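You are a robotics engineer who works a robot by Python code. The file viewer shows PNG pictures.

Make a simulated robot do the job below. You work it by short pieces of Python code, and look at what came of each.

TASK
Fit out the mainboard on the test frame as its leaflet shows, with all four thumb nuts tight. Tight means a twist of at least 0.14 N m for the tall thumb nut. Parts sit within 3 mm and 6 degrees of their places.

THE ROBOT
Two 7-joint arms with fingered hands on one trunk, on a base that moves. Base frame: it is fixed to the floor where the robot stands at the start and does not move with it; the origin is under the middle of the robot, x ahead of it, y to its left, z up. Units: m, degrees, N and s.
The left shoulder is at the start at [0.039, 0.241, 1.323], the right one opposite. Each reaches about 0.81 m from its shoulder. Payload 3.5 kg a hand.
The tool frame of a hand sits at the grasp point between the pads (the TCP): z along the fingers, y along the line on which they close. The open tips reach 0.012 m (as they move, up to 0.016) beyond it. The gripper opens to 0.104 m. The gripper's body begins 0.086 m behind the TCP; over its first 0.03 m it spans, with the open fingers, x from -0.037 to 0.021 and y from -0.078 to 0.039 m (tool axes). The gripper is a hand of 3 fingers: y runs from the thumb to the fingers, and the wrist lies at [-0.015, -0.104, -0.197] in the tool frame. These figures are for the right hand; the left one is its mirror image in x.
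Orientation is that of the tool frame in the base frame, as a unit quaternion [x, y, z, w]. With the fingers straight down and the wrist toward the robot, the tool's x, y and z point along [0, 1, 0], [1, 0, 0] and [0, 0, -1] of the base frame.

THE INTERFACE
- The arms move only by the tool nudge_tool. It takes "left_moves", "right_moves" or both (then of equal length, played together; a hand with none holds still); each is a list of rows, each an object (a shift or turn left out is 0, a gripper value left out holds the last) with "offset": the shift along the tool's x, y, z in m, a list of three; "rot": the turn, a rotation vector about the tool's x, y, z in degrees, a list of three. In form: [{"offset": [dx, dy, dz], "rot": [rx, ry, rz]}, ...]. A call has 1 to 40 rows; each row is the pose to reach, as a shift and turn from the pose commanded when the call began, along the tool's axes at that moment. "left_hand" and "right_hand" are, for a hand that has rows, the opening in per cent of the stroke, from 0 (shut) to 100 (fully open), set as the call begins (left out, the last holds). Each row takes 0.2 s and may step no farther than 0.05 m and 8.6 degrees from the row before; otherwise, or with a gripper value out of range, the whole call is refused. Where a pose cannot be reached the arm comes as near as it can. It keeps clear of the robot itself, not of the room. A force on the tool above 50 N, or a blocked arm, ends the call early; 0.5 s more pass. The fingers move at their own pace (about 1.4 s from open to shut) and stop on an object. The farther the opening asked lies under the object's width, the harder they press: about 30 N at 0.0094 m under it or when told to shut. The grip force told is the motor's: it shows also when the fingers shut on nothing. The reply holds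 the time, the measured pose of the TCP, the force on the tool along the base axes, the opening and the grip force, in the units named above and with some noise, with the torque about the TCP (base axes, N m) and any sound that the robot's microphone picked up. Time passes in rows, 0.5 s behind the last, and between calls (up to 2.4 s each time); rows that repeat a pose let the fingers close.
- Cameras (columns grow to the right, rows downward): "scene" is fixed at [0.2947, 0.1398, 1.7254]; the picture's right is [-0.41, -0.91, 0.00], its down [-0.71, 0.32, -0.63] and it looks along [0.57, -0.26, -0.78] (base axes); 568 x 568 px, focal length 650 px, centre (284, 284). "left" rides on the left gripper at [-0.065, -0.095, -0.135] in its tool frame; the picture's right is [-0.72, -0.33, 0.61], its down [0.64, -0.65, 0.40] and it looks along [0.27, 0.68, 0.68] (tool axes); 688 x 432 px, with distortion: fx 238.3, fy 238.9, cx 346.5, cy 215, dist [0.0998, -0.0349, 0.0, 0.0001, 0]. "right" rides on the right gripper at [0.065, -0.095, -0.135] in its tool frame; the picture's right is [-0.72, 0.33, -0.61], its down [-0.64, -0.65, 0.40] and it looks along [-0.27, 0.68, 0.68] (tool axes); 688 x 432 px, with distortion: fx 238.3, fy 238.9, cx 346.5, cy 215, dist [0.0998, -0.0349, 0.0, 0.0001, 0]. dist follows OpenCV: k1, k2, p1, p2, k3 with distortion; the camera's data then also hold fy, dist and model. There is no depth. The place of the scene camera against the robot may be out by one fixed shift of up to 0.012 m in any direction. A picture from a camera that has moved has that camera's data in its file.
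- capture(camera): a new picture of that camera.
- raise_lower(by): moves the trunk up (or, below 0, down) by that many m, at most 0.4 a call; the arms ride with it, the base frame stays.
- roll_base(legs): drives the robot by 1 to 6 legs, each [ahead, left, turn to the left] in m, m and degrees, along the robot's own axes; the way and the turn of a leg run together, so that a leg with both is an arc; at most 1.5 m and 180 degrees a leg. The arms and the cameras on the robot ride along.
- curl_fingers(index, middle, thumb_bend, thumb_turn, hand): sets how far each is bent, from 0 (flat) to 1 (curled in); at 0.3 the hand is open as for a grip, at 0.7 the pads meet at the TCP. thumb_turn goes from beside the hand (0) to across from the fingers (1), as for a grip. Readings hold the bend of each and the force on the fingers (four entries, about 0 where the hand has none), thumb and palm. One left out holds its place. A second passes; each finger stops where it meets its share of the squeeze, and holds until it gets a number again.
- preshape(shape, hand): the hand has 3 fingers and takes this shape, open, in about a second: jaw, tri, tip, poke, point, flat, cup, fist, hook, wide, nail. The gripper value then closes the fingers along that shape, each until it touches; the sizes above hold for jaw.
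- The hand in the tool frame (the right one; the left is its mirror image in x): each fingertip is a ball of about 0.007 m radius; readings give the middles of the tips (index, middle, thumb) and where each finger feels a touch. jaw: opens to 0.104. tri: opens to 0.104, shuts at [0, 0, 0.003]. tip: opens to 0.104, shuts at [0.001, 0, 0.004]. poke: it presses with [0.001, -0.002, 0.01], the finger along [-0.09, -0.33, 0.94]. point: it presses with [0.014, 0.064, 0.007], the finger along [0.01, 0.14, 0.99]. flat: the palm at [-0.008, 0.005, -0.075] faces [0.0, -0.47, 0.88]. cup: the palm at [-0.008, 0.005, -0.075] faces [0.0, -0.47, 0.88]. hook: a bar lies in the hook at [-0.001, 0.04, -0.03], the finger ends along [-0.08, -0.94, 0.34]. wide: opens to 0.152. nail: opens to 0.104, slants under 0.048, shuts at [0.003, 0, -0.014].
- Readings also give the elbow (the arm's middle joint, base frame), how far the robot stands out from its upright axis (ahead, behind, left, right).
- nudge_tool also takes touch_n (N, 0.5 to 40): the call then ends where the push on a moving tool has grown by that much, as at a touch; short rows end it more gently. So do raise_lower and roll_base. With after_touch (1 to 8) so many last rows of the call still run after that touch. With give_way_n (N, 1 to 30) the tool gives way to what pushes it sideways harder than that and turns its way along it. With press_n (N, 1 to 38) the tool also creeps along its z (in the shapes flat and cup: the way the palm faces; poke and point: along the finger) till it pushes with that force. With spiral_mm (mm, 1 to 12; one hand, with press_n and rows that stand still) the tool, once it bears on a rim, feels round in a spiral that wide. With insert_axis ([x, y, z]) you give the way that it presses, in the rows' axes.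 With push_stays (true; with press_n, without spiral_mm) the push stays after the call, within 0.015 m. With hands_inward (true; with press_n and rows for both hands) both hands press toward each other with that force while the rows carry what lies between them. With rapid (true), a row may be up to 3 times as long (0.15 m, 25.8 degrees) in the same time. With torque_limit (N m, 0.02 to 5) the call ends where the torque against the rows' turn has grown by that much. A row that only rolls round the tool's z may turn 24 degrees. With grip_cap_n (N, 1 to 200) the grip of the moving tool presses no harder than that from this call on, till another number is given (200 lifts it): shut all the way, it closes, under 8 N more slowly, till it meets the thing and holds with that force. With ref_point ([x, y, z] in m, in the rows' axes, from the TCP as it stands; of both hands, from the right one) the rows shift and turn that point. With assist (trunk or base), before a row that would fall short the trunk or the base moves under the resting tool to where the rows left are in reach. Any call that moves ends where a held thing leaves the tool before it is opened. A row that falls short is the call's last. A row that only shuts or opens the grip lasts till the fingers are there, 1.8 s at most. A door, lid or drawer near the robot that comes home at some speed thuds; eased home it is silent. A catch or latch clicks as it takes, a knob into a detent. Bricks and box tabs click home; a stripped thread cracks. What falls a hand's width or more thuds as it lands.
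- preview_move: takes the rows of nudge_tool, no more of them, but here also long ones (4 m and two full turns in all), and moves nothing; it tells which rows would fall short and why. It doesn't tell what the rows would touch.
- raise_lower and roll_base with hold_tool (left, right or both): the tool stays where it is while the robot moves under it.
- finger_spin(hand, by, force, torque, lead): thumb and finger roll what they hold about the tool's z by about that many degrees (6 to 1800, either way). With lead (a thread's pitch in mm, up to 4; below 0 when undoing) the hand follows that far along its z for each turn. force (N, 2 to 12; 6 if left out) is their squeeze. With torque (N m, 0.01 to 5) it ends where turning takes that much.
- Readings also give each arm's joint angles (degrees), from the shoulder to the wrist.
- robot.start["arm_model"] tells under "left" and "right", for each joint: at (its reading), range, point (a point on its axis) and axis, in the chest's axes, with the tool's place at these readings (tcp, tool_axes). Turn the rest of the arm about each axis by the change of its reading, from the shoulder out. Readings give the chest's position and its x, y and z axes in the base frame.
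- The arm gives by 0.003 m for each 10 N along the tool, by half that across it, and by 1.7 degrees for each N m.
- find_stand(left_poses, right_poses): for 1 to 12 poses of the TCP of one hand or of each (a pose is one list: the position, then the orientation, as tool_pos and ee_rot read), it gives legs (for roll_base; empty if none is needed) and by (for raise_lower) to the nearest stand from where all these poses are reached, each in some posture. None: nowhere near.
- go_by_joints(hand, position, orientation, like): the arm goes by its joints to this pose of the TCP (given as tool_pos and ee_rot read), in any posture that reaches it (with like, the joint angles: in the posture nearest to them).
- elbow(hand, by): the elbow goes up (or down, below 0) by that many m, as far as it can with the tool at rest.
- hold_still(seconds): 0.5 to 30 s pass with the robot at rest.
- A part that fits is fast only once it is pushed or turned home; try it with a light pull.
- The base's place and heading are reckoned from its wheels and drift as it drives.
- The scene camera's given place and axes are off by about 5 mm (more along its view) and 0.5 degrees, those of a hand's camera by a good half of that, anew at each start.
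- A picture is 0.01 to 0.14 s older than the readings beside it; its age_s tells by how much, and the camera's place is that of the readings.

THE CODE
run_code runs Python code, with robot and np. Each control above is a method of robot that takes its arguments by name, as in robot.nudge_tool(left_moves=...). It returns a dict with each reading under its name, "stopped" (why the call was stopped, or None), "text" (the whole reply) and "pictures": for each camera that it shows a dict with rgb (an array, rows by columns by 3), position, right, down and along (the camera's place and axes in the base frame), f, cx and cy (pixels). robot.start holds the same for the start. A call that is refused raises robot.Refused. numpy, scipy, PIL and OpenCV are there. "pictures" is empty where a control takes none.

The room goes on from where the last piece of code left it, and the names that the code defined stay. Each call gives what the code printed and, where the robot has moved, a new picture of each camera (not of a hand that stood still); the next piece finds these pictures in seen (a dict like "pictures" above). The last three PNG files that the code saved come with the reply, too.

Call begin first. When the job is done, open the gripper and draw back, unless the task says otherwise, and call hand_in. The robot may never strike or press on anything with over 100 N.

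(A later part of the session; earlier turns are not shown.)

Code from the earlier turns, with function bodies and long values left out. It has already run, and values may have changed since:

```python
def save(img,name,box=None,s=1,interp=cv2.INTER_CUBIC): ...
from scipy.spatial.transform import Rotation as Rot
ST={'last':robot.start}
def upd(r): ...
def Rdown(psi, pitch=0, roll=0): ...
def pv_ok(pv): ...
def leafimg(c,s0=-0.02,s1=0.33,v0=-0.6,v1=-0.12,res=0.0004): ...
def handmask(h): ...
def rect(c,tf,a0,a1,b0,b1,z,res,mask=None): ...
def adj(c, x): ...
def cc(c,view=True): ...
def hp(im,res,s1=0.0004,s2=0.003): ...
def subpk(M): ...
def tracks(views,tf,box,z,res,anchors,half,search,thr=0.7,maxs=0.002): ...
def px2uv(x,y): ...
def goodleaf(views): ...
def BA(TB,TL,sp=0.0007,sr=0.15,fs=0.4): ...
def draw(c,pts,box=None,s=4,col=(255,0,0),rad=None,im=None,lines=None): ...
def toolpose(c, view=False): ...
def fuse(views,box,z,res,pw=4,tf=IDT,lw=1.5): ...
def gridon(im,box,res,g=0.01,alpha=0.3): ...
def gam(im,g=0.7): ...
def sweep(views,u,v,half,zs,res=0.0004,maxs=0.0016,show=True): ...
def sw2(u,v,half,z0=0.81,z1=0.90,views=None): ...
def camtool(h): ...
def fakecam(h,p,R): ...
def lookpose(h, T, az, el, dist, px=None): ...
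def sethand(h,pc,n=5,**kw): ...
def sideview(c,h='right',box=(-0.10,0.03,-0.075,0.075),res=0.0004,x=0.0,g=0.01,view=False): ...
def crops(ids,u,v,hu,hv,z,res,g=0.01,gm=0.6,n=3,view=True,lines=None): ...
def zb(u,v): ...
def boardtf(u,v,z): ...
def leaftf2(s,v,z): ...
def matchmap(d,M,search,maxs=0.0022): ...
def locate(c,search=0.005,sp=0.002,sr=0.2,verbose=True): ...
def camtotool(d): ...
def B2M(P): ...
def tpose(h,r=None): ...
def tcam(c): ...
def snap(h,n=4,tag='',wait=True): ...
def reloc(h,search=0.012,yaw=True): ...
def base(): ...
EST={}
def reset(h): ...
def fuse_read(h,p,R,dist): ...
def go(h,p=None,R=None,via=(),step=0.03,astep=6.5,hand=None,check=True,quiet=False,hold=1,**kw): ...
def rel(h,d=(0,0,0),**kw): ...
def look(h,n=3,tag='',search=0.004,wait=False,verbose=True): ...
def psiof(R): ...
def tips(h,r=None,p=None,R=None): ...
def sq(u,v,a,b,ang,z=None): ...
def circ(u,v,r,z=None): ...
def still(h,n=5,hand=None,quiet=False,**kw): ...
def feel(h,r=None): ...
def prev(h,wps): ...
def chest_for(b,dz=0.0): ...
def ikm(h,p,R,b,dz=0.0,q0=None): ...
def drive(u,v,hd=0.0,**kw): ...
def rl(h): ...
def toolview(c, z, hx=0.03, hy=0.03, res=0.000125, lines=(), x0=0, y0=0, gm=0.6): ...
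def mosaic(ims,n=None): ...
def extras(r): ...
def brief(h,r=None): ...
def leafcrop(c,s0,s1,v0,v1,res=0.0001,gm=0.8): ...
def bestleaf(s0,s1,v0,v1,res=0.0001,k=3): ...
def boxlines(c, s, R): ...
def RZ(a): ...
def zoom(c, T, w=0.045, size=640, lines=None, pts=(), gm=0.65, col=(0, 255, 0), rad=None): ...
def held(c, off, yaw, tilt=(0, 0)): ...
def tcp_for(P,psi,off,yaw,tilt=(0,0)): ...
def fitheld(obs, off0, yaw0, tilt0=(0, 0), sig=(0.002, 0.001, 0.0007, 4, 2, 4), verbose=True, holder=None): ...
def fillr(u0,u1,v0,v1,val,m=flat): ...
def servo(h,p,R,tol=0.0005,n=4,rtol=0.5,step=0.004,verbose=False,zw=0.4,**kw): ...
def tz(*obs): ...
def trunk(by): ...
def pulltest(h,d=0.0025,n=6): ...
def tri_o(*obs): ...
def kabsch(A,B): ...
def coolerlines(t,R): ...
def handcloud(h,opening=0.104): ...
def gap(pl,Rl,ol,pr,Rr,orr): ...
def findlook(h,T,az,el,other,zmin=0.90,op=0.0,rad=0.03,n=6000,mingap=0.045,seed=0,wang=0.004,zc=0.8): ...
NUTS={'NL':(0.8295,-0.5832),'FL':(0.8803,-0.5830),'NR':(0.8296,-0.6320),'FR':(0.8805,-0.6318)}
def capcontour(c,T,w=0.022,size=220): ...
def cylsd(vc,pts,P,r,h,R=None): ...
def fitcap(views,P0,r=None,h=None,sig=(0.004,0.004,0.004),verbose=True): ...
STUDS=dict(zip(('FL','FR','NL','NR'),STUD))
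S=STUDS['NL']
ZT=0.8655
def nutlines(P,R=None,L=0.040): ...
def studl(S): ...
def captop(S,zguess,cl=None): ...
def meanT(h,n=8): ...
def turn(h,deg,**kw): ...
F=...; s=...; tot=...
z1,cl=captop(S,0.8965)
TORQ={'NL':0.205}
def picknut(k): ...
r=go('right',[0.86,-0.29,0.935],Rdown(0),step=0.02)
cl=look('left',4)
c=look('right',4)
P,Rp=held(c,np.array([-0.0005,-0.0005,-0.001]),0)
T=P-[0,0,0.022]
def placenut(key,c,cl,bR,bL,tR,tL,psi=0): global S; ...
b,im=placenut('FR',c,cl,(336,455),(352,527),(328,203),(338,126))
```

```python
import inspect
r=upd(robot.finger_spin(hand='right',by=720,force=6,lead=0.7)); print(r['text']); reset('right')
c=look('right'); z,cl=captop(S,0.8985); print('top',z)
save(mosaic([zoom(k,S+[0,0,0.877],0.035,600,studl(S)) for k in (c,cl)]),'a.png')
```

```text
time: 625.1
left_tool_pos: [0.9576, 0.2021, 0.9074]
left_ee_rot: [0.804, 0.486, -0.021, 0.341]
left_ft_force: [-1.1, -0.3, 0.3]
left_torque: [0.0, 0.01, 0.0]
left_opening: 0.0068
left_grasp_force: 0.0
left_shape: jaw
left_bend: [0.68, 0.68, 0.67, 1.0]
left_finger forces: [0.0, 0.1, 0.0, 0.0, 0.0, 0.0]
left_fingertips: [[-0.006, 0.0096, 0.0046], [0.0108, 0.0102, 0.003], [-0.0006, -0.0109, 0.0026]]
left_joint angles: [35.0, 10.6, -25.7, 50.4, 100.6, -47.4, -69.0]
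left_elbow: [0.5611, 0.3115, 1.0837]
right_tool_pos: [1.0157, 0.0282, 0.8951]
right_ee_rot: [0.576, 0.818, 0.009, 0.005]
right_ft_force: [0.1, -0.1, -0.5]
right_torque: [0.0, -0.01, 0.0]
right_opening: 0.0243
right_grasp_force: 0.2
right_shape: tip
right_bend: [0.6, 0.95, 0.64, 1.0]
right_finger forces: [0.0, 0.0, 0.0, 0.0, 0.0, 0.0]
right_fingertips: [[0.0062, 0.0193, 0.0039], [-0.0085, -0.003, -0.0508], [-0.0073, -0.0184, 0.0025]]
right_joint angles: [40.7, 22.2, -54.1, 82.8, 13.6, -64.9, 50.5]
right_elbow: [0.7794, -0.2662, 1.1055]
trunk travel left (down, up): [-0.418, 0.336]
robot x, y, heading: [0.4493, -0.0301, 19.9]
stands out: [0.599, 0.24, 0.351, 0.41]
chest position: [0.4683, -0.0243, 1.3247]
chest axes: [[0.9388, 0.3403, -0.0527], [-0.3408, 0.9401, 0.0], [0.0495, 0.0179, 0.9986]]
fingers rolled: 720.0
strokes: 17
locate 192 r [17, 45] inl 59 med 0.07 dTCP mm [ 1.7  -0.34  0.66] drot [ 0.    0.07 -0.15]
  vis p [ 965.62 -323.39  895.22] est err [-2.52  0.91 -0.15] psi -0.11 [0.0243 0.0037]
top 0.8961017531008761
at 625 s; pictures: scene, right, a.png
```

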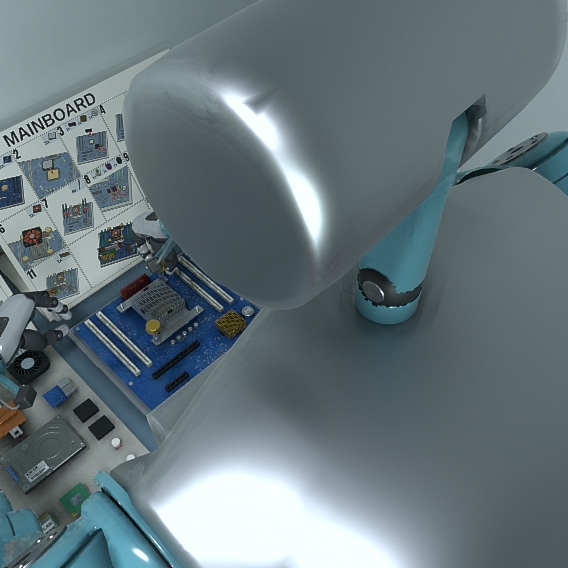

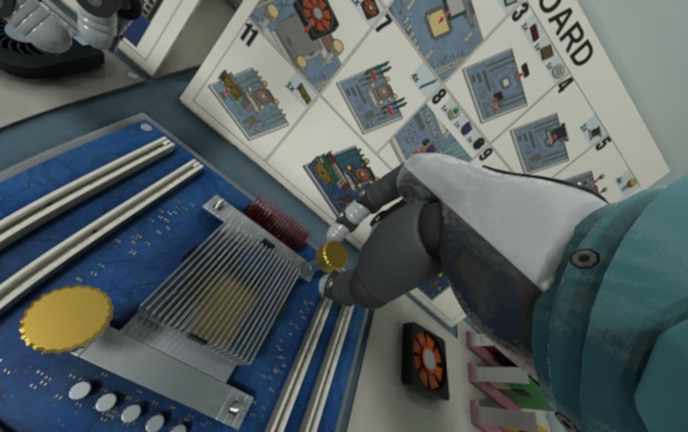

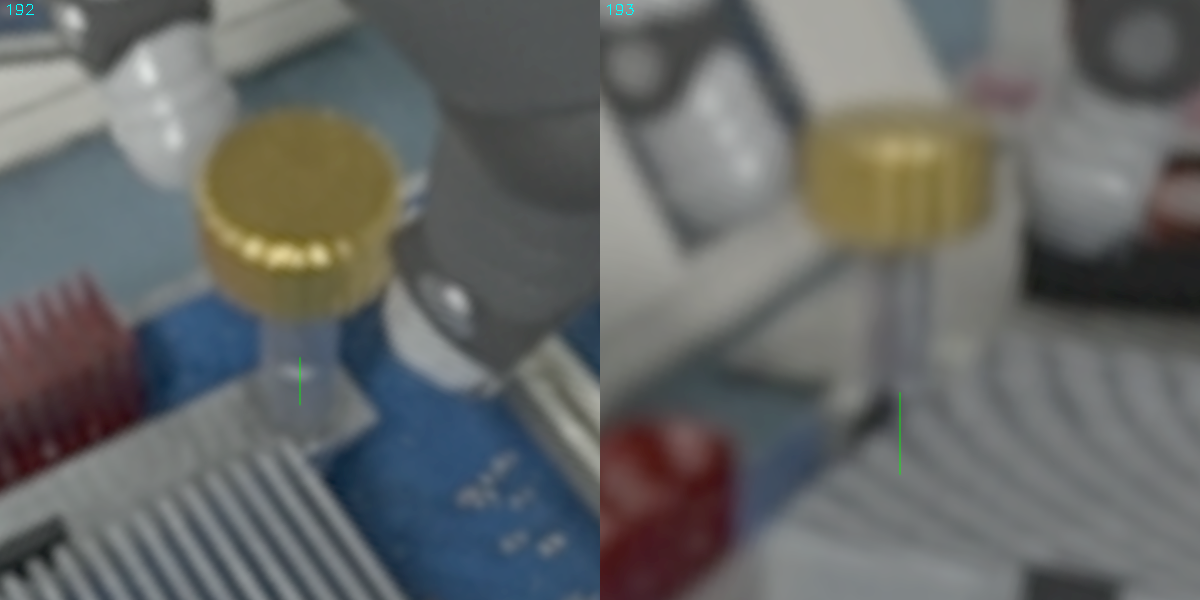

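```python
r=upd(robot.finger_spin(hand='right',by=720,force=8,lead=0.7)); print({k:r[k] for k in r if k in('stopped','fingers rolled','strokes','heard','time')}); print(r['text'][-300:]); reset('right')
c=look('right'); z,cl=captop(S,0.8965); print('top',z)
save(mosaic([zoom(k,S+[0,0,0.877],0.035,600,studl(S)) for k in (c,cl)]),'a.png')
```

```text
{'stopped': None, 'time': 688.8, 'fingers rolled': 680.0, 'strokes': 16}
84]
trunk travel left (down, up): [-0.418, 0.336]
robot x, y, heading: [0.4493, -0.0301, 19.9]
stands out: [0.599, 0.24, 0.351, 0.392]
chest position: [0.4683, -0.0243, 1.3251]
chest axes: [[0.9388, 0.3403, -0.0526], [-0.3408, 0.9401, 0.0], [0.0494, 0.0179, 0.9986]]
fingers rolled: 680.0
strokes: 16
locate 194 r [17, 41] inl 56 med 0.09 dTCP mm [ 1.41 -0.5   0.22] drot [ 0.02 -0.03 -0.06]
  vis p [ 960.5  -312.59  891.8 ] est err [-1.8   0.93 -0.03] psi 13.67 [0.0212 0.0032]
top 0.895404290456264
at 689 s; pictures: scene, right, a.png
```

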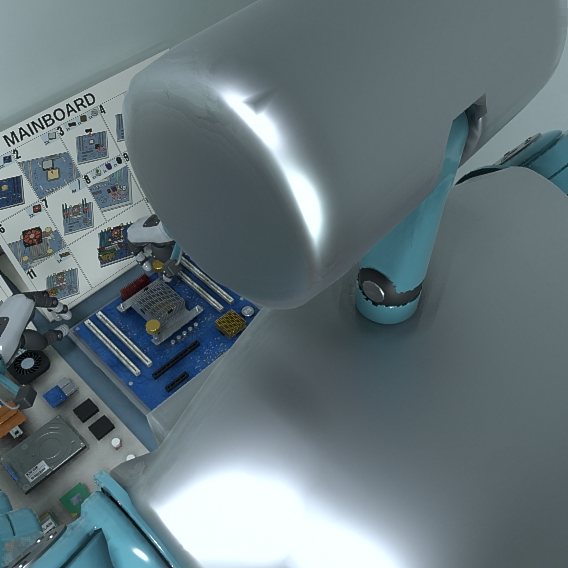

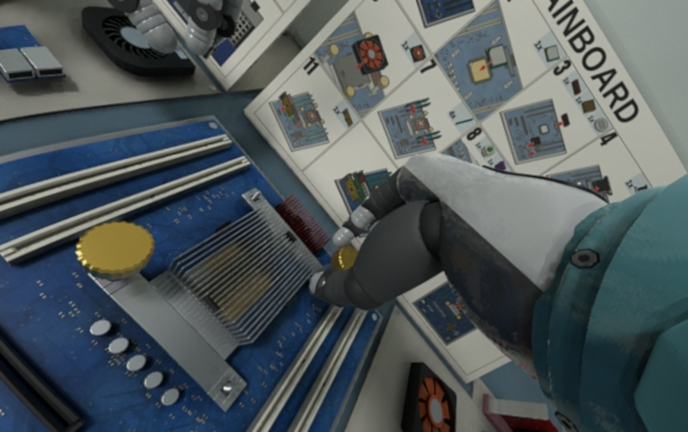

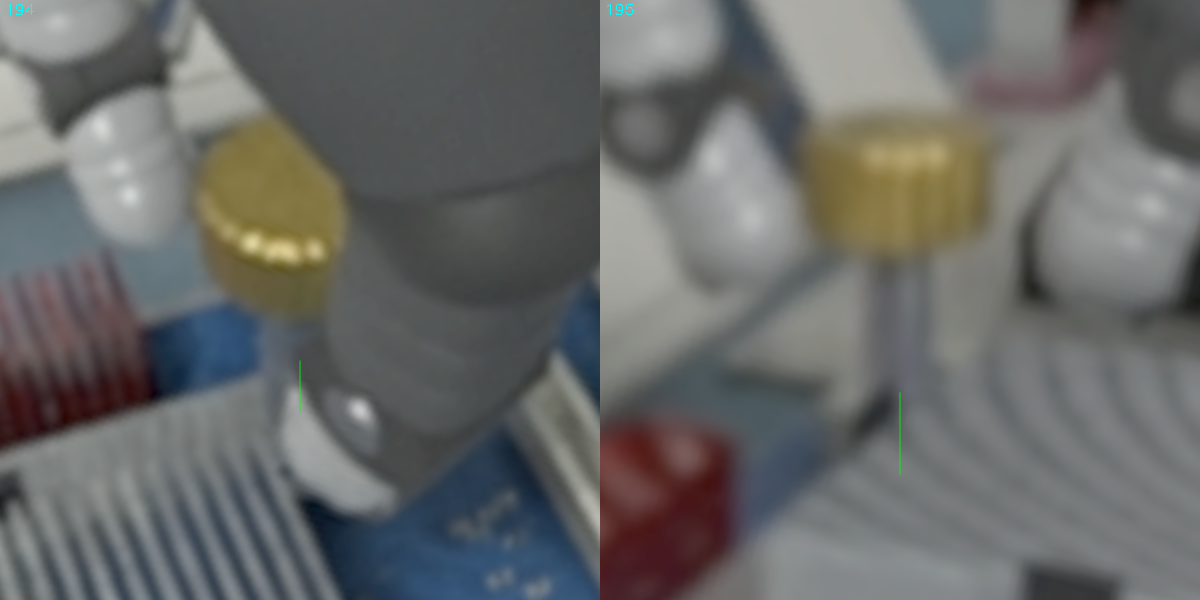

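```python
print(r['text'])
print(tips('right'))
```

```text
time: 688.8
left_tool_pos: [0.9576, 0.2021, 0.9074]
left_ee_rot: [0.804, 0.486, -0.021, 0.341]
left_ft_force: [0.4, 0.0, -0.5]
left_mean force: [-0.08, -0.22, 0.1]
left_torque: [-0.01, 0.0, 0.0]
left_opening: 0.0068
left_grasp_force: 0.1
left_shape: jaw
left_bend: [0.68, 0.68, 0.67, 1.0]
left_finger forces: [0.0, 0.1, 0.0, 0.1, 0.1, 0.1]
left_fingertips: [[-0.006, 0.0096, 0.0046], [0.0108, 0.0102, 0.003], [-0.0006, -0.0109, 0.0026]]
left_joint angles: [35.0, 10.6, -25.7, 50.2, 100.6, -47.4, -69.2]
left_elbow: [0.5611, 0.3115, 1.0837]
right_tool_pos: [1.0079, 0.0369, 0.8918]
right_ee_rot: [0.472, 0.881, 0.009, 0.006]
right_ft_force: [-0.5, -0.1, -0.6]
right_mean force: [-0.23, 1.31, -0.34]
right_torque: [0.02, 0.01, -0.01]
right_opening: 0.0249
right_grasp_force: 0.1
right_shape: tip
right_bend: [0.59, 0.93, 0.61, 1.0]
right_finger forces: [0.0, 0.1, 0.0, 0.0, 0.1, 0.1]
right_fingertips: [[-0.0002, 0.0201, 0.0041], [-0.0081, -0.0041, -0.0487], [-0.0002, -0.021, 0.003]]
right_joint angles: [33.9, 18.2, -41.4, 82.5, 17.3, -60.7, 25.4]
right_elbow: [0.7553, -0.2577, 1.084]
trunk travel left (down, up): [-0.418, 0.336]
robot x, y, heading: [0.4493, -0.0301, 19.9]
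stands out: [0.599, 0.24, 0.351, 0.392]
chest position: [0.4683, -0.0243, 1.3251]
chest axes: [[0.9388, 0.3403, -0.0526], [-0.3408, 0.9401, 0.0], [0.0494, 0.0179, 0.9986]]
fingers rolled: 680.0
strokes: 16
[[ 0.9802 -0.308   0.8881]
 [ 0.9574 -0.3216  0.9404]
 [ 0.9402 -0.3177  0.8884]]
at 689 s; pictures: none, as the robot has not moved
```

```python
r=rel('right',(0,0,0.005),step=0.002,touch_n=4,hold=0)
r=still('right',3,hand=33)
r=go('right',S+[0,0,0.8975],Rdown(38),step=0.003,astep=4,touch_n=5)
c=look('right')
c=servo('right',S+[0,0,0.8955],Rdown(38),tol=0.0006,n=3)
cl=look('left',3,verbose=False)
save(mosaic([zoom(k,S+[0,0,0.885],0.035,600,studl(S)) for k in (c,cl)]),'a.png')
```

```text
r p=[ 958.  -312.1  897. ] psi=13.9 z=[0.021 0.003] F=[ 0.  -0.2 -0.5] T=[-0.03 -0.01 -0.02] op=24.9 gf=0.0 elb=[ 0.62 -0.5   1.09] q=[34, 18, -41, 83, 17, -61, 25]
r p=[ 958.  -312.2  896.9] psi=13.9 z=[0.021 0.003] F=[ 0.  -1.1  0.8] T=[-0.01 -0.02 -0.01] op=31.6 gf=0.0 elb=[ 0.62 -0.5   1.09] q=[34, 18, -41, 83, 17, -61, 25] meanF=[-0.3 -0.1  0.2]
  tips [[0.2, 24.7, 4.0], [-9.2, -4.6, -46.9], [0.4, -24.4, 2.9]] ff [0.0, 0.0, 0.0, 0.1, 0.0, 0.0]
r p=[ 964.5 -321.9  896.6] psi=38.1 z=[0. 0.] F=[-0.3 -0.2 -0.2] T=[-0.03  0.    0.02] op=31.5 gf=0.0 elb=[ 0.64 -0.53  1.11] q=[40, 23, -44, 75, 45, -54, -7]
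locate 196 r [29, 41] inl 67 med 0.17 dTCP mm [ 0.9   0.43 -0.81] drot [-0.04  0.01 -0.24]
  vis p [ 966.23 -321.29  897.46] est err [-0.56 -0.18 -0.11] psi 37.94 [0.0034 0.0039]
servo 3 p [ 966.01 -321.48  895.54] err [ 0.11 -0.1   0.04] rot [-0.08  0.21 -0.1 ] F [0.1 0.6 0.3]
at 694 s; pictures: scene, right, a.png
```

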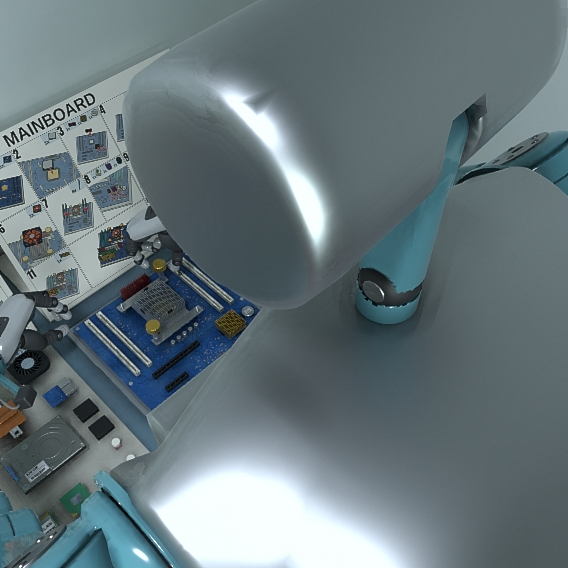

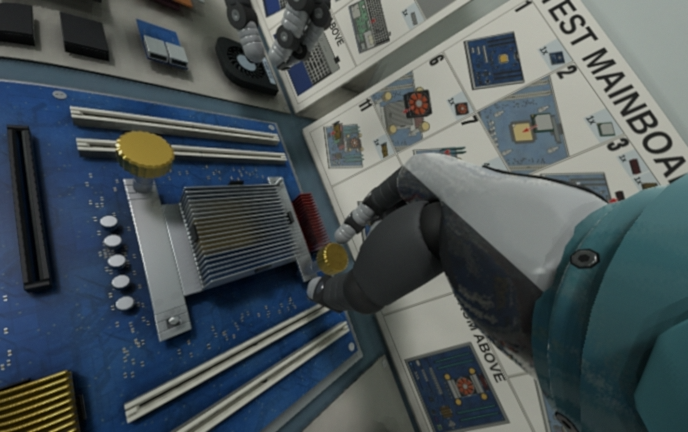

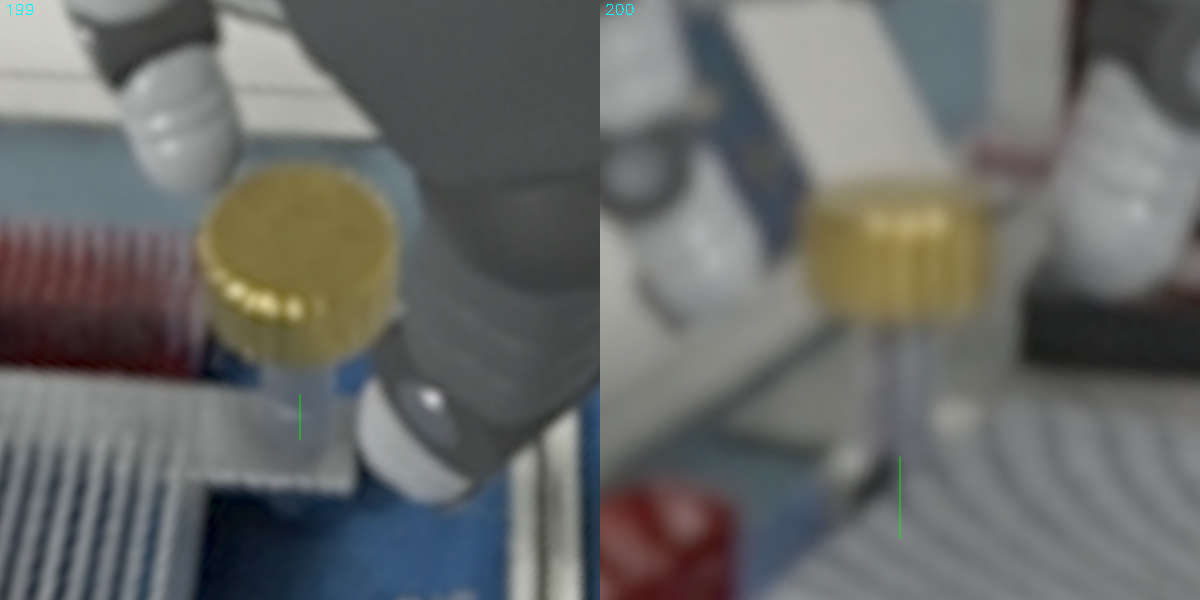

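```python
def tighten(target=0.19,maxdeg=70,step=4):
    T0,e,F=meanT('right',6); print('open',T0,F)
    r=still('right',7,hand=0,grip_cap_n=25)
    T,e,F=meanT('right',4); print('gripped',T,F)
    tot=0; hist=[]
    while tot<maxdeg:
        tzv=T[2]-T0[2]
        s=step if tzv<target-0.04 else 3
        if tzv<0.05 and tot>=8: s=8
        r=turn('right',s); tot+=s
        T,e,F=meanT('right',4 if tzv<0.15 else 8); print(tot,np.round(T-T0,3),np.round(e[2],3),np.round(F,1),round(ST['last']['right_opening']*1e3,1))
        hist.append(T[2]-T0[2])
        if T[2]-T0[2]>=target or r['stopped'] or r.get('heard'): break
    return hist
h=tighten()
```

```text
open [ 0.0078 -0.0029 -0.0033] [ 0.3513  0.2792 -0.1333]
r p=[ 964.2 -322.   895. ] psi=38.0 z=[-0.004 -0.005] F=[-0.8 -1.2  0.3] T=[ 0.01 -0.04 -0.01] op=13.8 gf=25.4 elb=[ 0.64 -0.53  1.11] q=[41, 23, -45, 74, 45, -54, -7] {'right_touch': [[0.0007, 0.0121, 0.0049], None, [-0.0003, -0.0095, 0.003]]} meanF=[-0.2 -0.2  0.1]
  tips [[0.0, 14.7, 4.1], [-7.7, -3.8, -59.2], [-0.2, -14.2, 3.5]] ff [23.2, 0.0, 0.0, 0.1, 24.0, 0.0]
gripped [ 0.0353 -0.0343 -0.0075] [-0.3962 -0.2804 -0.325 ]
4 [0.015 0.013 0.058] 0.014 [-1.1 -0.1 -0.3] 13.5
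8 [-0.017  0.014  0.123] 0.015 [-0.8 -0.5 -2.6] 13.3
12 [0.021 0.    0.166] 0.012 [-0.4  0.4 -2.8] 13.4
15 [0.011 0.007 0.216] 0.009 [ 0.1  0.3 -2.3] 12.9
at 716 s; pictures: scene, right
```

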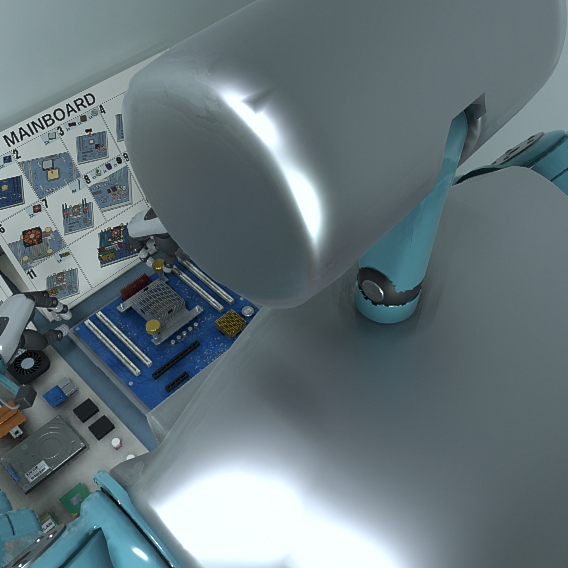

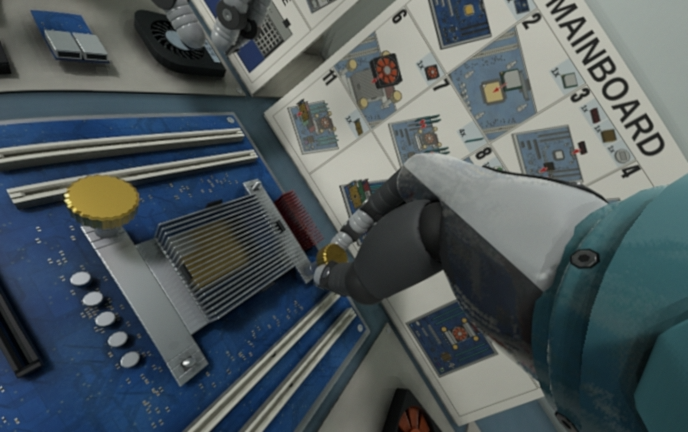

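```python
TORQ['FR']=0.216
r=turn('right',-10)
r=still('right',5,hand=30)
r=go('right',[S[0],S[1],0.94],step=0.01,quiet=True); c=look('right',verbose=False)
r=go('right',[0.93,-0.34,0.945],Rdown(0),quiet=True); c=look('right')
im=picknut('NL')
r=go('right',[0.86,-0.29,0.935],Rdown(0)); c=look('right'); cl=look('left',3,verbose=False)
P=EST['right'][0]
save(mosaic(im),'a.png')
save(mosaic([zoom(k,P-[0,0,0.022],0.035,700) for k in (c,cl)]),'b.png'); print(c['id'],cl['id'])
```

```text
r p=[ 964.3 -321.5  896.4] psi=33.1 z=[ 0.005 -0.007] F=[ 0.1  0.3 -1. ] T=[-0.   -0.04  0.01] op=31.3 gf=0.1 elb=[ 0.64 -0.53  1.11] q=[39, 22, -44, 76, 39, -55, 0] meanF=[ 0.1 -0.3 -0.9]
  tips [[0.0, 22.9, 3.9], [-8.8, -4.2, -47.9], [0.3, -23.7, 3.8]] ff [0.0, 0.0, 0.0, 0.0, 0.1, 0.0]
locate 202 r [36, 54] inl 87 med 0.08 dTCP mm [ 1.06 -0.82 -0.01] drot [ 0.01  0.03 -0.14]
  vis p [ 929.3  -339.86  945.46] est err [-0.14  0.01 -0.33] psi 0.07 [0.0002 0.0007]
servo 1 p [ 829.92 -584.74  882.72] err [-0.57 -0.14 -0.88] rot [ 0.13 -0.03 -0.14] F [ 0.4 -0.6  0.7]
cap [ 830.11 -584.36  863.6    11.     10.  ] inl 0.67
servo 3 p [ 829.96 -584.1   861.94] err [-0.15  0.25 -0.66] rot [ 0.1  -0.01 -0.12] F [ 0.1 -0.3  0.6]
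r p=[ 828.7 -582.8  861.7] psi=-0.2 z=[-0.004 -0.001] F=[ 0.6 -0.  -0.8] T=[-0.   -0.03 -0.03] op=18.4 gf=7.4 elb=[ 0.47 -0.67  1.14] q=[0, 56, -20, 100, 32, -42, 31] {'right_touch': [[-0.0012, 0.009, 0.0045], None, [-0.0011, -0.0115, 0.0018]]} meanF=[ 0.5 -0.1  0.1]
  tips [[-0.4, 14.6, 3.7], [-7.4, -2.9, -56.9], [-0.1, -17.7, 1.6]] ff [6.7, 0.0, 0.0, 0.1, 6.0, 0.1]
r p=[ 829.3 -583.   888.6] psi=-0.2 z=[-0.003 -0.002] F=[-0.8  0.3 -0.8] T=[ 0.01 -0.    0.02] op=18.4 gf=8.4 elb=[ 0.47 -0.68  1.16] q=[-1, 59, -19, 104, 34, -45, 32] {'right_touch': [[-0.0015, 0.0096, 0.0039], None, [-0.0007, -0.012, 0.0024]]}
r p=[ 859.2 -289.2  934.3] psi=-0.1 z=[-0.007 -0.007] F=[-0.2  0.7 -1.1] T=[ 0.01 -0.01  0.02] op=18.8 gf=7.5 elb=[ 0.58 -0.51  1.06] q=[24, 19, -44, 110, 2, -86, 47] {'right_touch': [[-0.0007, 0.0091, 0.004], None, [-0.0012, -0.0119, 0.0025]]}
locate 210 r [53, 56] inl 108 med 0.09 dTCP mm [ 2.42 -0.9  -0.11] drot [-0.03 -0.03 -0.17]
  vis p [ 861.56 -289.18  933.17] est err [-1.99 -0.35  1.41] psi -0.16 [-0.0044 -0.0053]
210 211
at 738 s; pictures: scene, right, a.png, b.png
```

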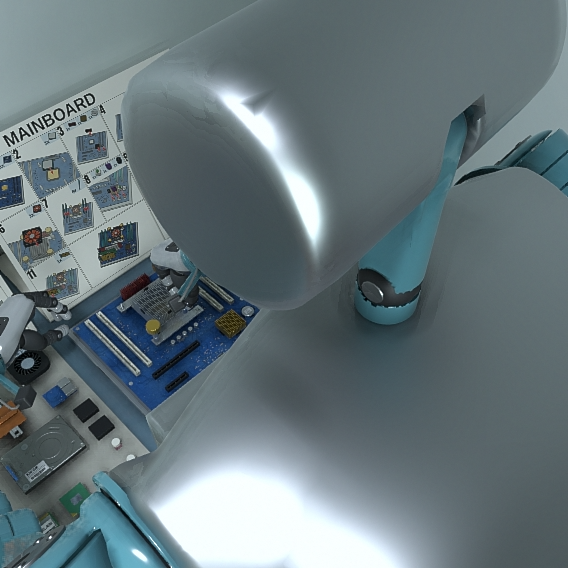

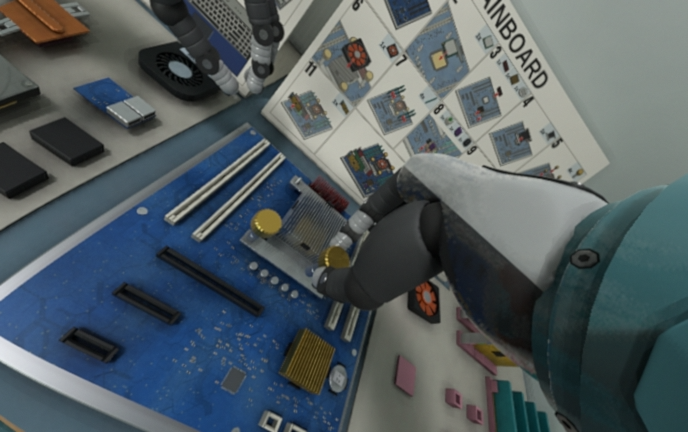

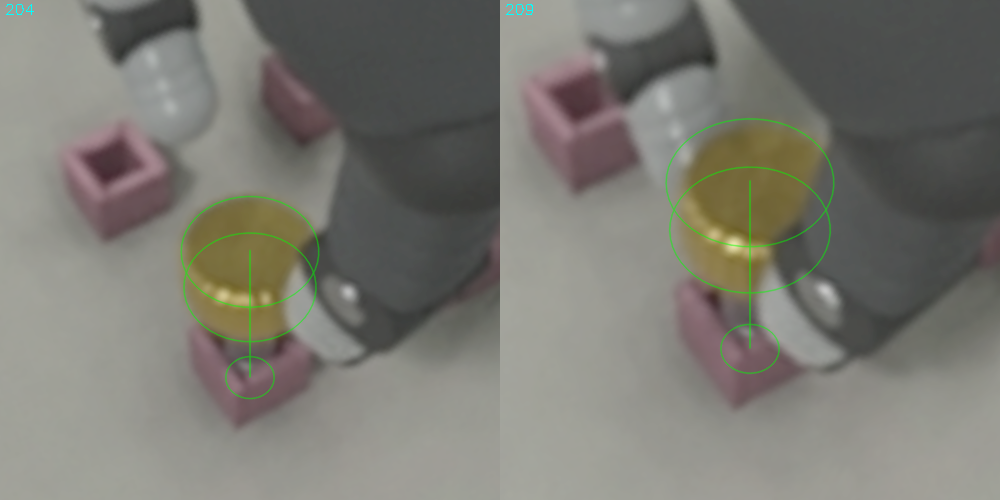

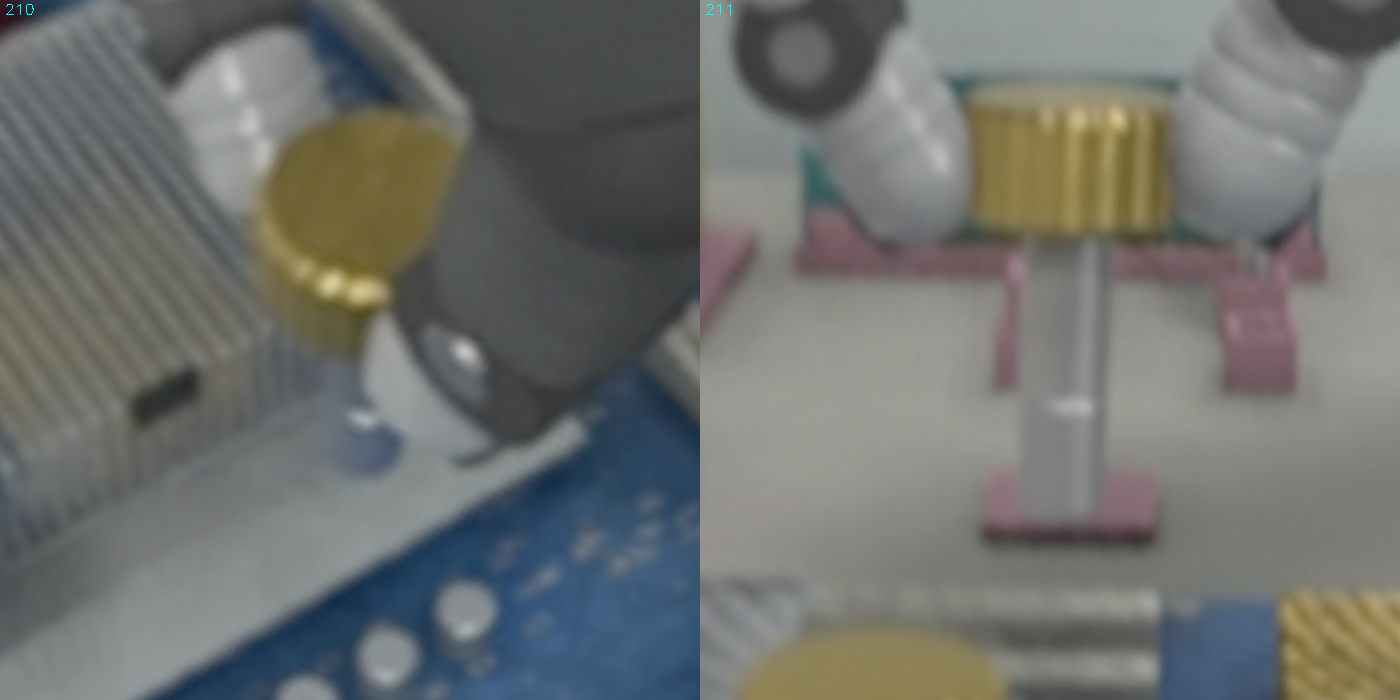

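```python
b,im=placenut('NR',c,cl,(363,445),(362,513),(367,188),(372,98))
save(mosaic(im),'a.png')
```

```text
bottom [-0.9093 -0.8805 39.4834] 2.1 top [-0.8401 -1.8689 -3.5137] 3.9
servo 4 p [ 875.02 -321.11  906.76] err [-0.48 -0.15 -0.2 ] rot [ 0.11 -0.03  0.25] F [-0.2  0.3 -1. ]
r p=[ 873.  -318.9  896.9] psi=-0.2 z=[-0.021  0.002] F=[-0.2  0.2 -3.3] T=[ 0.01  0.03 -0.01] op=18.9 gf=8.2 elb=[ 0.57 -0.53  1.06] q=[23, 22, -43, 103, 5, -77, 46] STOP stopped in row 16 (right hand): touch {'right_touch': [[-0.0002, 0.0103, 0.0037], None, [-0.0008, -0.0122, 0.0017]]}
bottom [ 874.3078 -321.2499  857.8759] stud [ 873.8984 -321.8163    0.    ]
at 746 s; pictures: scene, right, a.png
```

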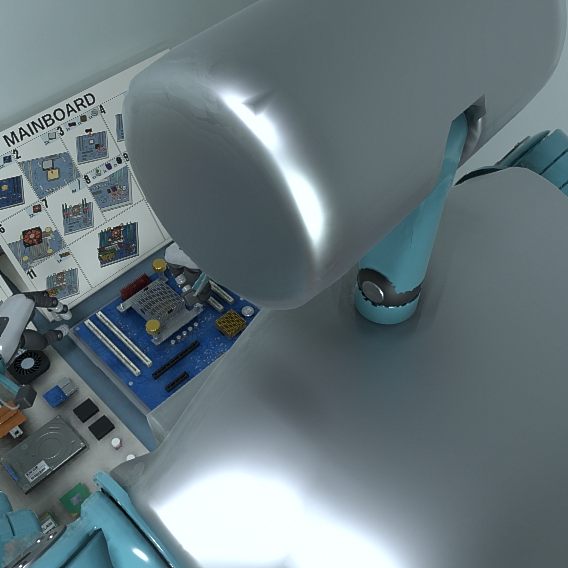

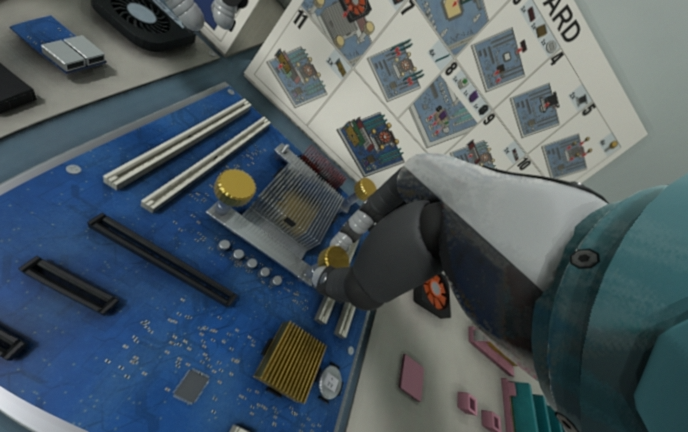

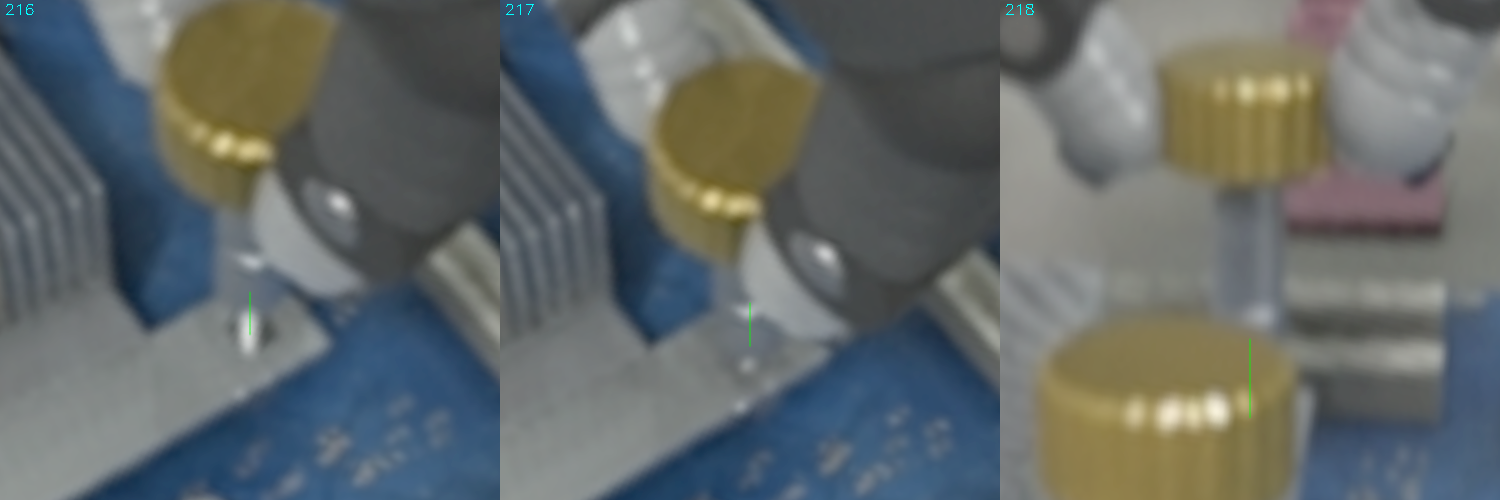

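```python
r=upd(robot.finger_spin(hand='right',by=1080,force=6,lead=0.7)); print({k:r[k] for k in r if k in('stopped','fingers rolled','strokes','heard','time')}); reset('right')
c=look('right'); z,cl=captop(S,0.8965); print('top',z)
save(mosaic([zoom(k,S+[0,0,0.877],0.035,600,studl(S)) for k in (c,cl)]),'a.png')
```

```text
{'stopped': None, 'time': 793.2, 'fingers rolled': 1078.0, 'strokes': 24}
locate 219 r [52, 55] inl 103 med 0.11 dTCP mm [ 1.15 -0.46  1.33] drot [ 0.13 -0.05 -0.17]
  vis p [ 875.68 -321.43  895.37] est err [-3.16  0.82  0.9 ] psi -0.25 [-0.0237 -0.0024]
top 0.8959302536275885
at 793 s; pictures: scene, right, a.png
```

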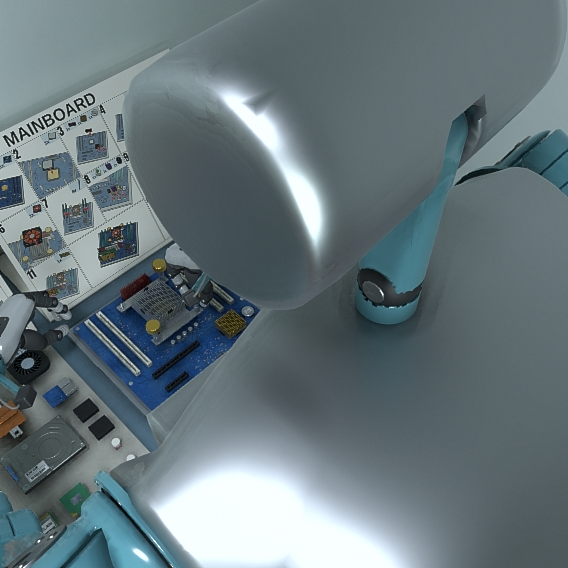

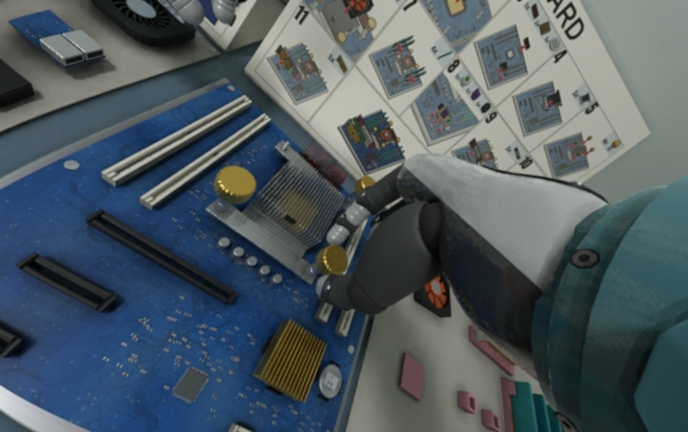

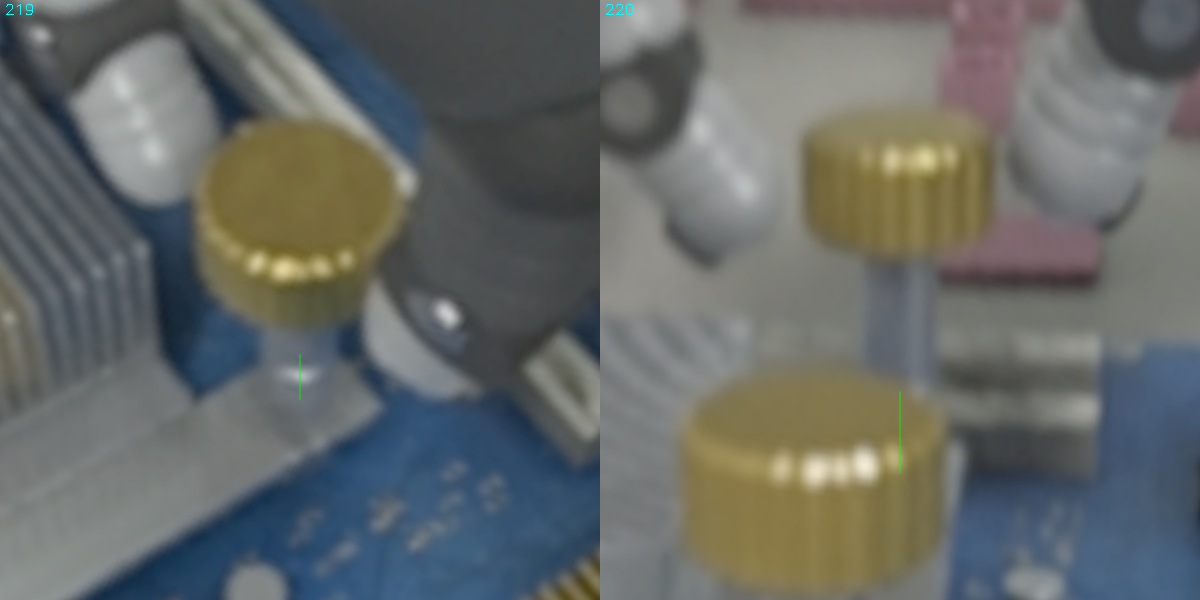

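```python
def tighten(target=0.19,maxdeg=64):
    T0,e,F=meanT('right',4)
    r=still('right',7,hand=0,grip_cap_n=25,quiet=True)
    tot=0; hist=[]; tzv=0
    while tot<maxdeg:
        s=8 if (tzv<0.05 and tot>=8) else (4 if tzv<target-0.04 else 3)
        r=turn('right',s); tot+=s
        T,e,F=meanT('right',2 if (tzv<0.04 and tot>8) else (4 if tzv<0.13 else 8)); T=T-T0*0.5; tzv=T[2]
        if tzv>target-0.02 and e[2]>0.004:
            T2,e,F=meanT('right',6); T=(T+T2-T0*0.5)/2; tzv=T[2]
        print(tot,np.round(T,3),np.round(e[2],3),np.round(F,1),round(ST['last']['right_opening']*1e3,1))
        hist.append(tzv)
        if tzv>=target or r['stopped'] or r.get('heard'): break
    return hist
def regrip(psi):
    r=still('right',5,hand=30,quiet=True)
    r=go('right',S+[0,0,0.8965],Rdown(psi),step=0.003,astep=6,quiet=True); look('right',verbose=False)
    return servo('right',S+[0,0,0.8955],Rdown(psi),tol=0.0007,n=2)
c=regrip(30); h=tighten()
```

```text
servo 2 p [ 873.63 -322.16  895.64] err [-0.27 -0.35  0.14] rot [ 0.02 -0.2  -0.08] F [-0.1 -0.9  0.2]
4 [ 0.032 -0.049  0.011] 0.005 [ 0.5  1.1 -0.4] 14.5
8 [ 0.036 -0.048  0.011] 0.005 [1.  2.4 1. ] 14.5
16 [ 0.028 -0.061  0.019] 0.011 [ 0.1  1.9 -0.3] 14.4
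24 [-0.001 -0.024  0.029] 0.004 [ 0.1  1.5 -0.9] 14.4
32 [ 0.057 -0.056  0.049] 0.011 [1.6 1.7 0. ] 14.2
40 [ 0.004 -0.033  0.034] 0.009 [0.7 1.3 0.3] 14.2
48 [ 0.005 -0.037  0.029] 0.011 [1.8 1.5 0.2] 14.2
56 [ 0.028 -0.018  0.014] 0.014 [0.3 0.6 0.4] 16.3
64 [-0.02  -0.017  0.039] 0.011 [1.9 1.7 0.1] 14.8
at 821 s; pictures: scene, right
```

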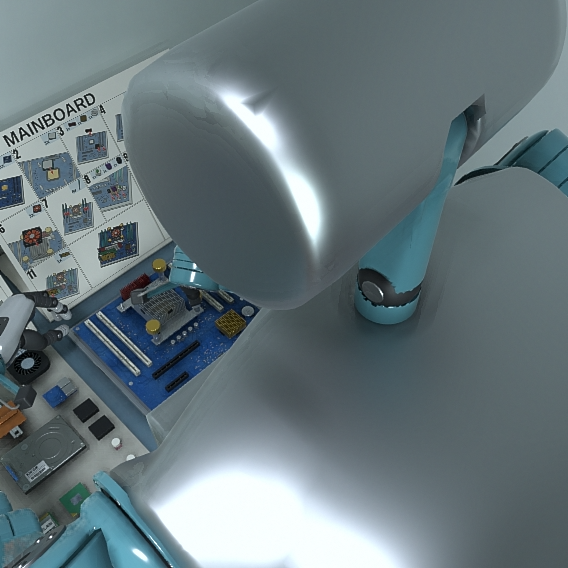

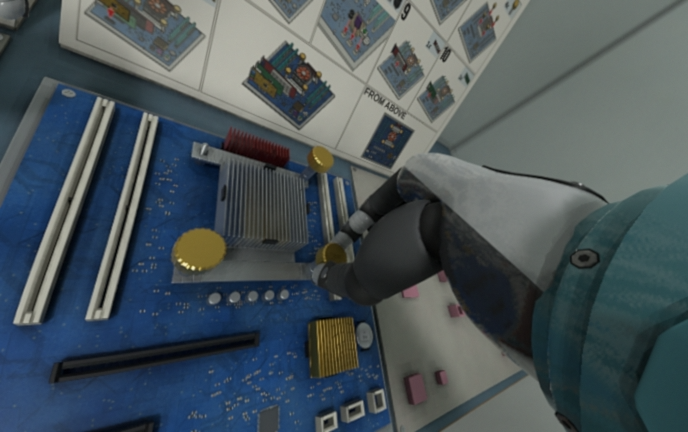

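```python
for k in range(3):
    c=regrip(35); h=tighten(maxdeg=72)
    if h[-1]>=0.19: break
```

```text
servo 1 p [ 874.23 -321.84  896.26] err [ 0.33 -0.02  0.76] rot [0.24 0.25 0.04] F [ 0.4  0.2 -0.2]
4 [ 0.022 -0.032  0.026] 0.004 [ 2.4  1.7 -0.2] 13.4
8 [ 0.044 -0.043  0.029] 0.007 [3.8 0.6 0.2] 13.5
16 [ 0.043 -0.069  0.059] 0.004 [2.8 0.8 0.5] 13.5
20 [ 0.011 -0.039  0.064] 0.006 [ 3.6  0.1 -0.3] 13.6
24 [ 0.    -0.024  0.026] 0.007 [2.1 1.3 1.7] 13.6
32 [-0.02  -0.035  0.059] 0.025 [3.6 0.9 0.3] 13.6
36 [ 0.013 -0.047  0.041] 0.007 [3.6 1.4 0.1] 13.6
44 [ 0.011 -0.039  0.054] 0.004 [ 2.7 -0.7  0.2] 13.6
48 [ 0.009 -0.051  0.079] 0.002 [ 0.8 -0.5  0.3] 13.5
52 [ 0.005 -0.055  0.049] 0.021 [ 3.2 -0.   0. ] 13.5
60 [-0.013 -0.038  0.081] 0.005 [ 2.  -1.7  0.1] 12.8
64 [ 0.005 -0.02   0.089] 0.011 [ 2.3 -1.5  0.1] 12.8
68 [-0.007 -0.022  0.074] 0.004 [ 1.9 -2.2  2.6] 12.8
72 [-0.008 -0.026  0.109] 0.006 [ 3.4 -1.1 -0.3] 12.8
servo 1 p [ 873.87 -321.34  895.93] err [-0.03  0.48  0.43] rot [ 0.15  0.24 -0.  ] F [-0.3 -0.3  0.3]
4 [ 0.037 -0.015  0.067] 0.004 [-0.8  2.6  0.1] 15.6
8 [ 0.054 -0.027  0.07 ] 0.015 [ 0.6  2.9 -0. ] 15.6
12 [ 0.01  -0.024  0.107] 0.007 [-0.1  0.4 -0.2] 15.6
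16 [ 0.006 -0.014  0.125] 0.008 [ 0.5  0.4 -0.1] 15.4
20 [-0.011 -0.008  0.11 ] 0.008 [-0.1 -0.1  2.3] 15.9
24 [ 0.018 -0.032  0.157] 0.007 [ 0.8  2.6 -0.1] 15.6
27 [ 0.008 -0.015  0.147] 0.007 [-1.4  1.9  0.2] 15.6
31 [ 0.023 -0.02   0.155] 0.005 [ 1.   3.1 -0.2] 15.6
34 [ 0.025 -0.005  0.169] 0.003 [1.  3.3 0. ] 15.6
37 [ 0.01  -0.017  0.139] 0.006 [1.3 3.  0.1] 15.6
41 [ 0.005 -0.023  0.16 ] 0.01 [ 2.6  2.2 -0. ] 16.1
44 [ 0.02  -0.002  0.162] 0.01 [1.4 2.8 0.2] 16.2
47 [ 0.017 -0.004  0.196] 0.009 [2.8 2.6 0. ] 16.2
at 932 s; pictures: scene, right
```

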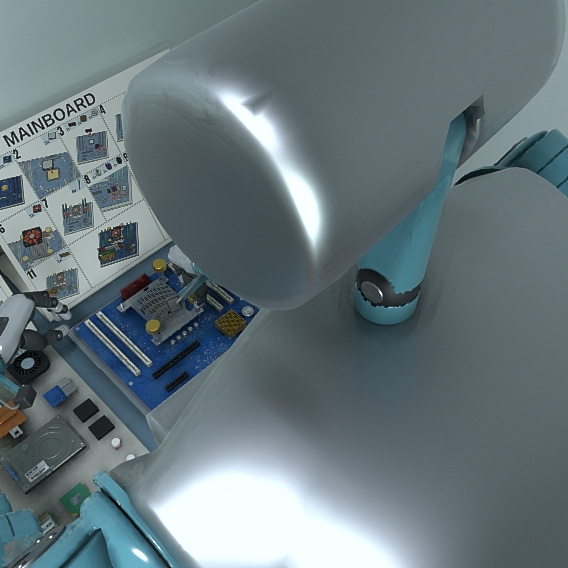

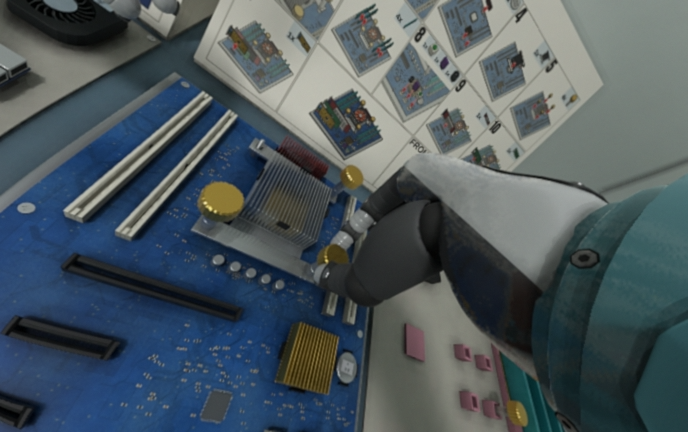

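```python
for k in range(3):
    r=turn('right',3); T,e,F=meanT('right',14); print(np.round(T,3),np.round(e,3),np.round(F,1),ST['last']['right_opening'])
    if T[2]>0.2: break
```

```text
[ 0.017 -0.012  0.169] [0.006 0.005 0.006] [1.8 3.2 0. ] 0.0162
[ 0.012 -0.014  0.17 ] [0.003 0.006 0.005] [ 1.3  2.6 -0.1] 0.0162
[ 0.019 -0.027  0.175] [0.005 0.006 0.005] [1.8 1.9 1.6] 0.0165
at 956 s; pictures: scene, right
```

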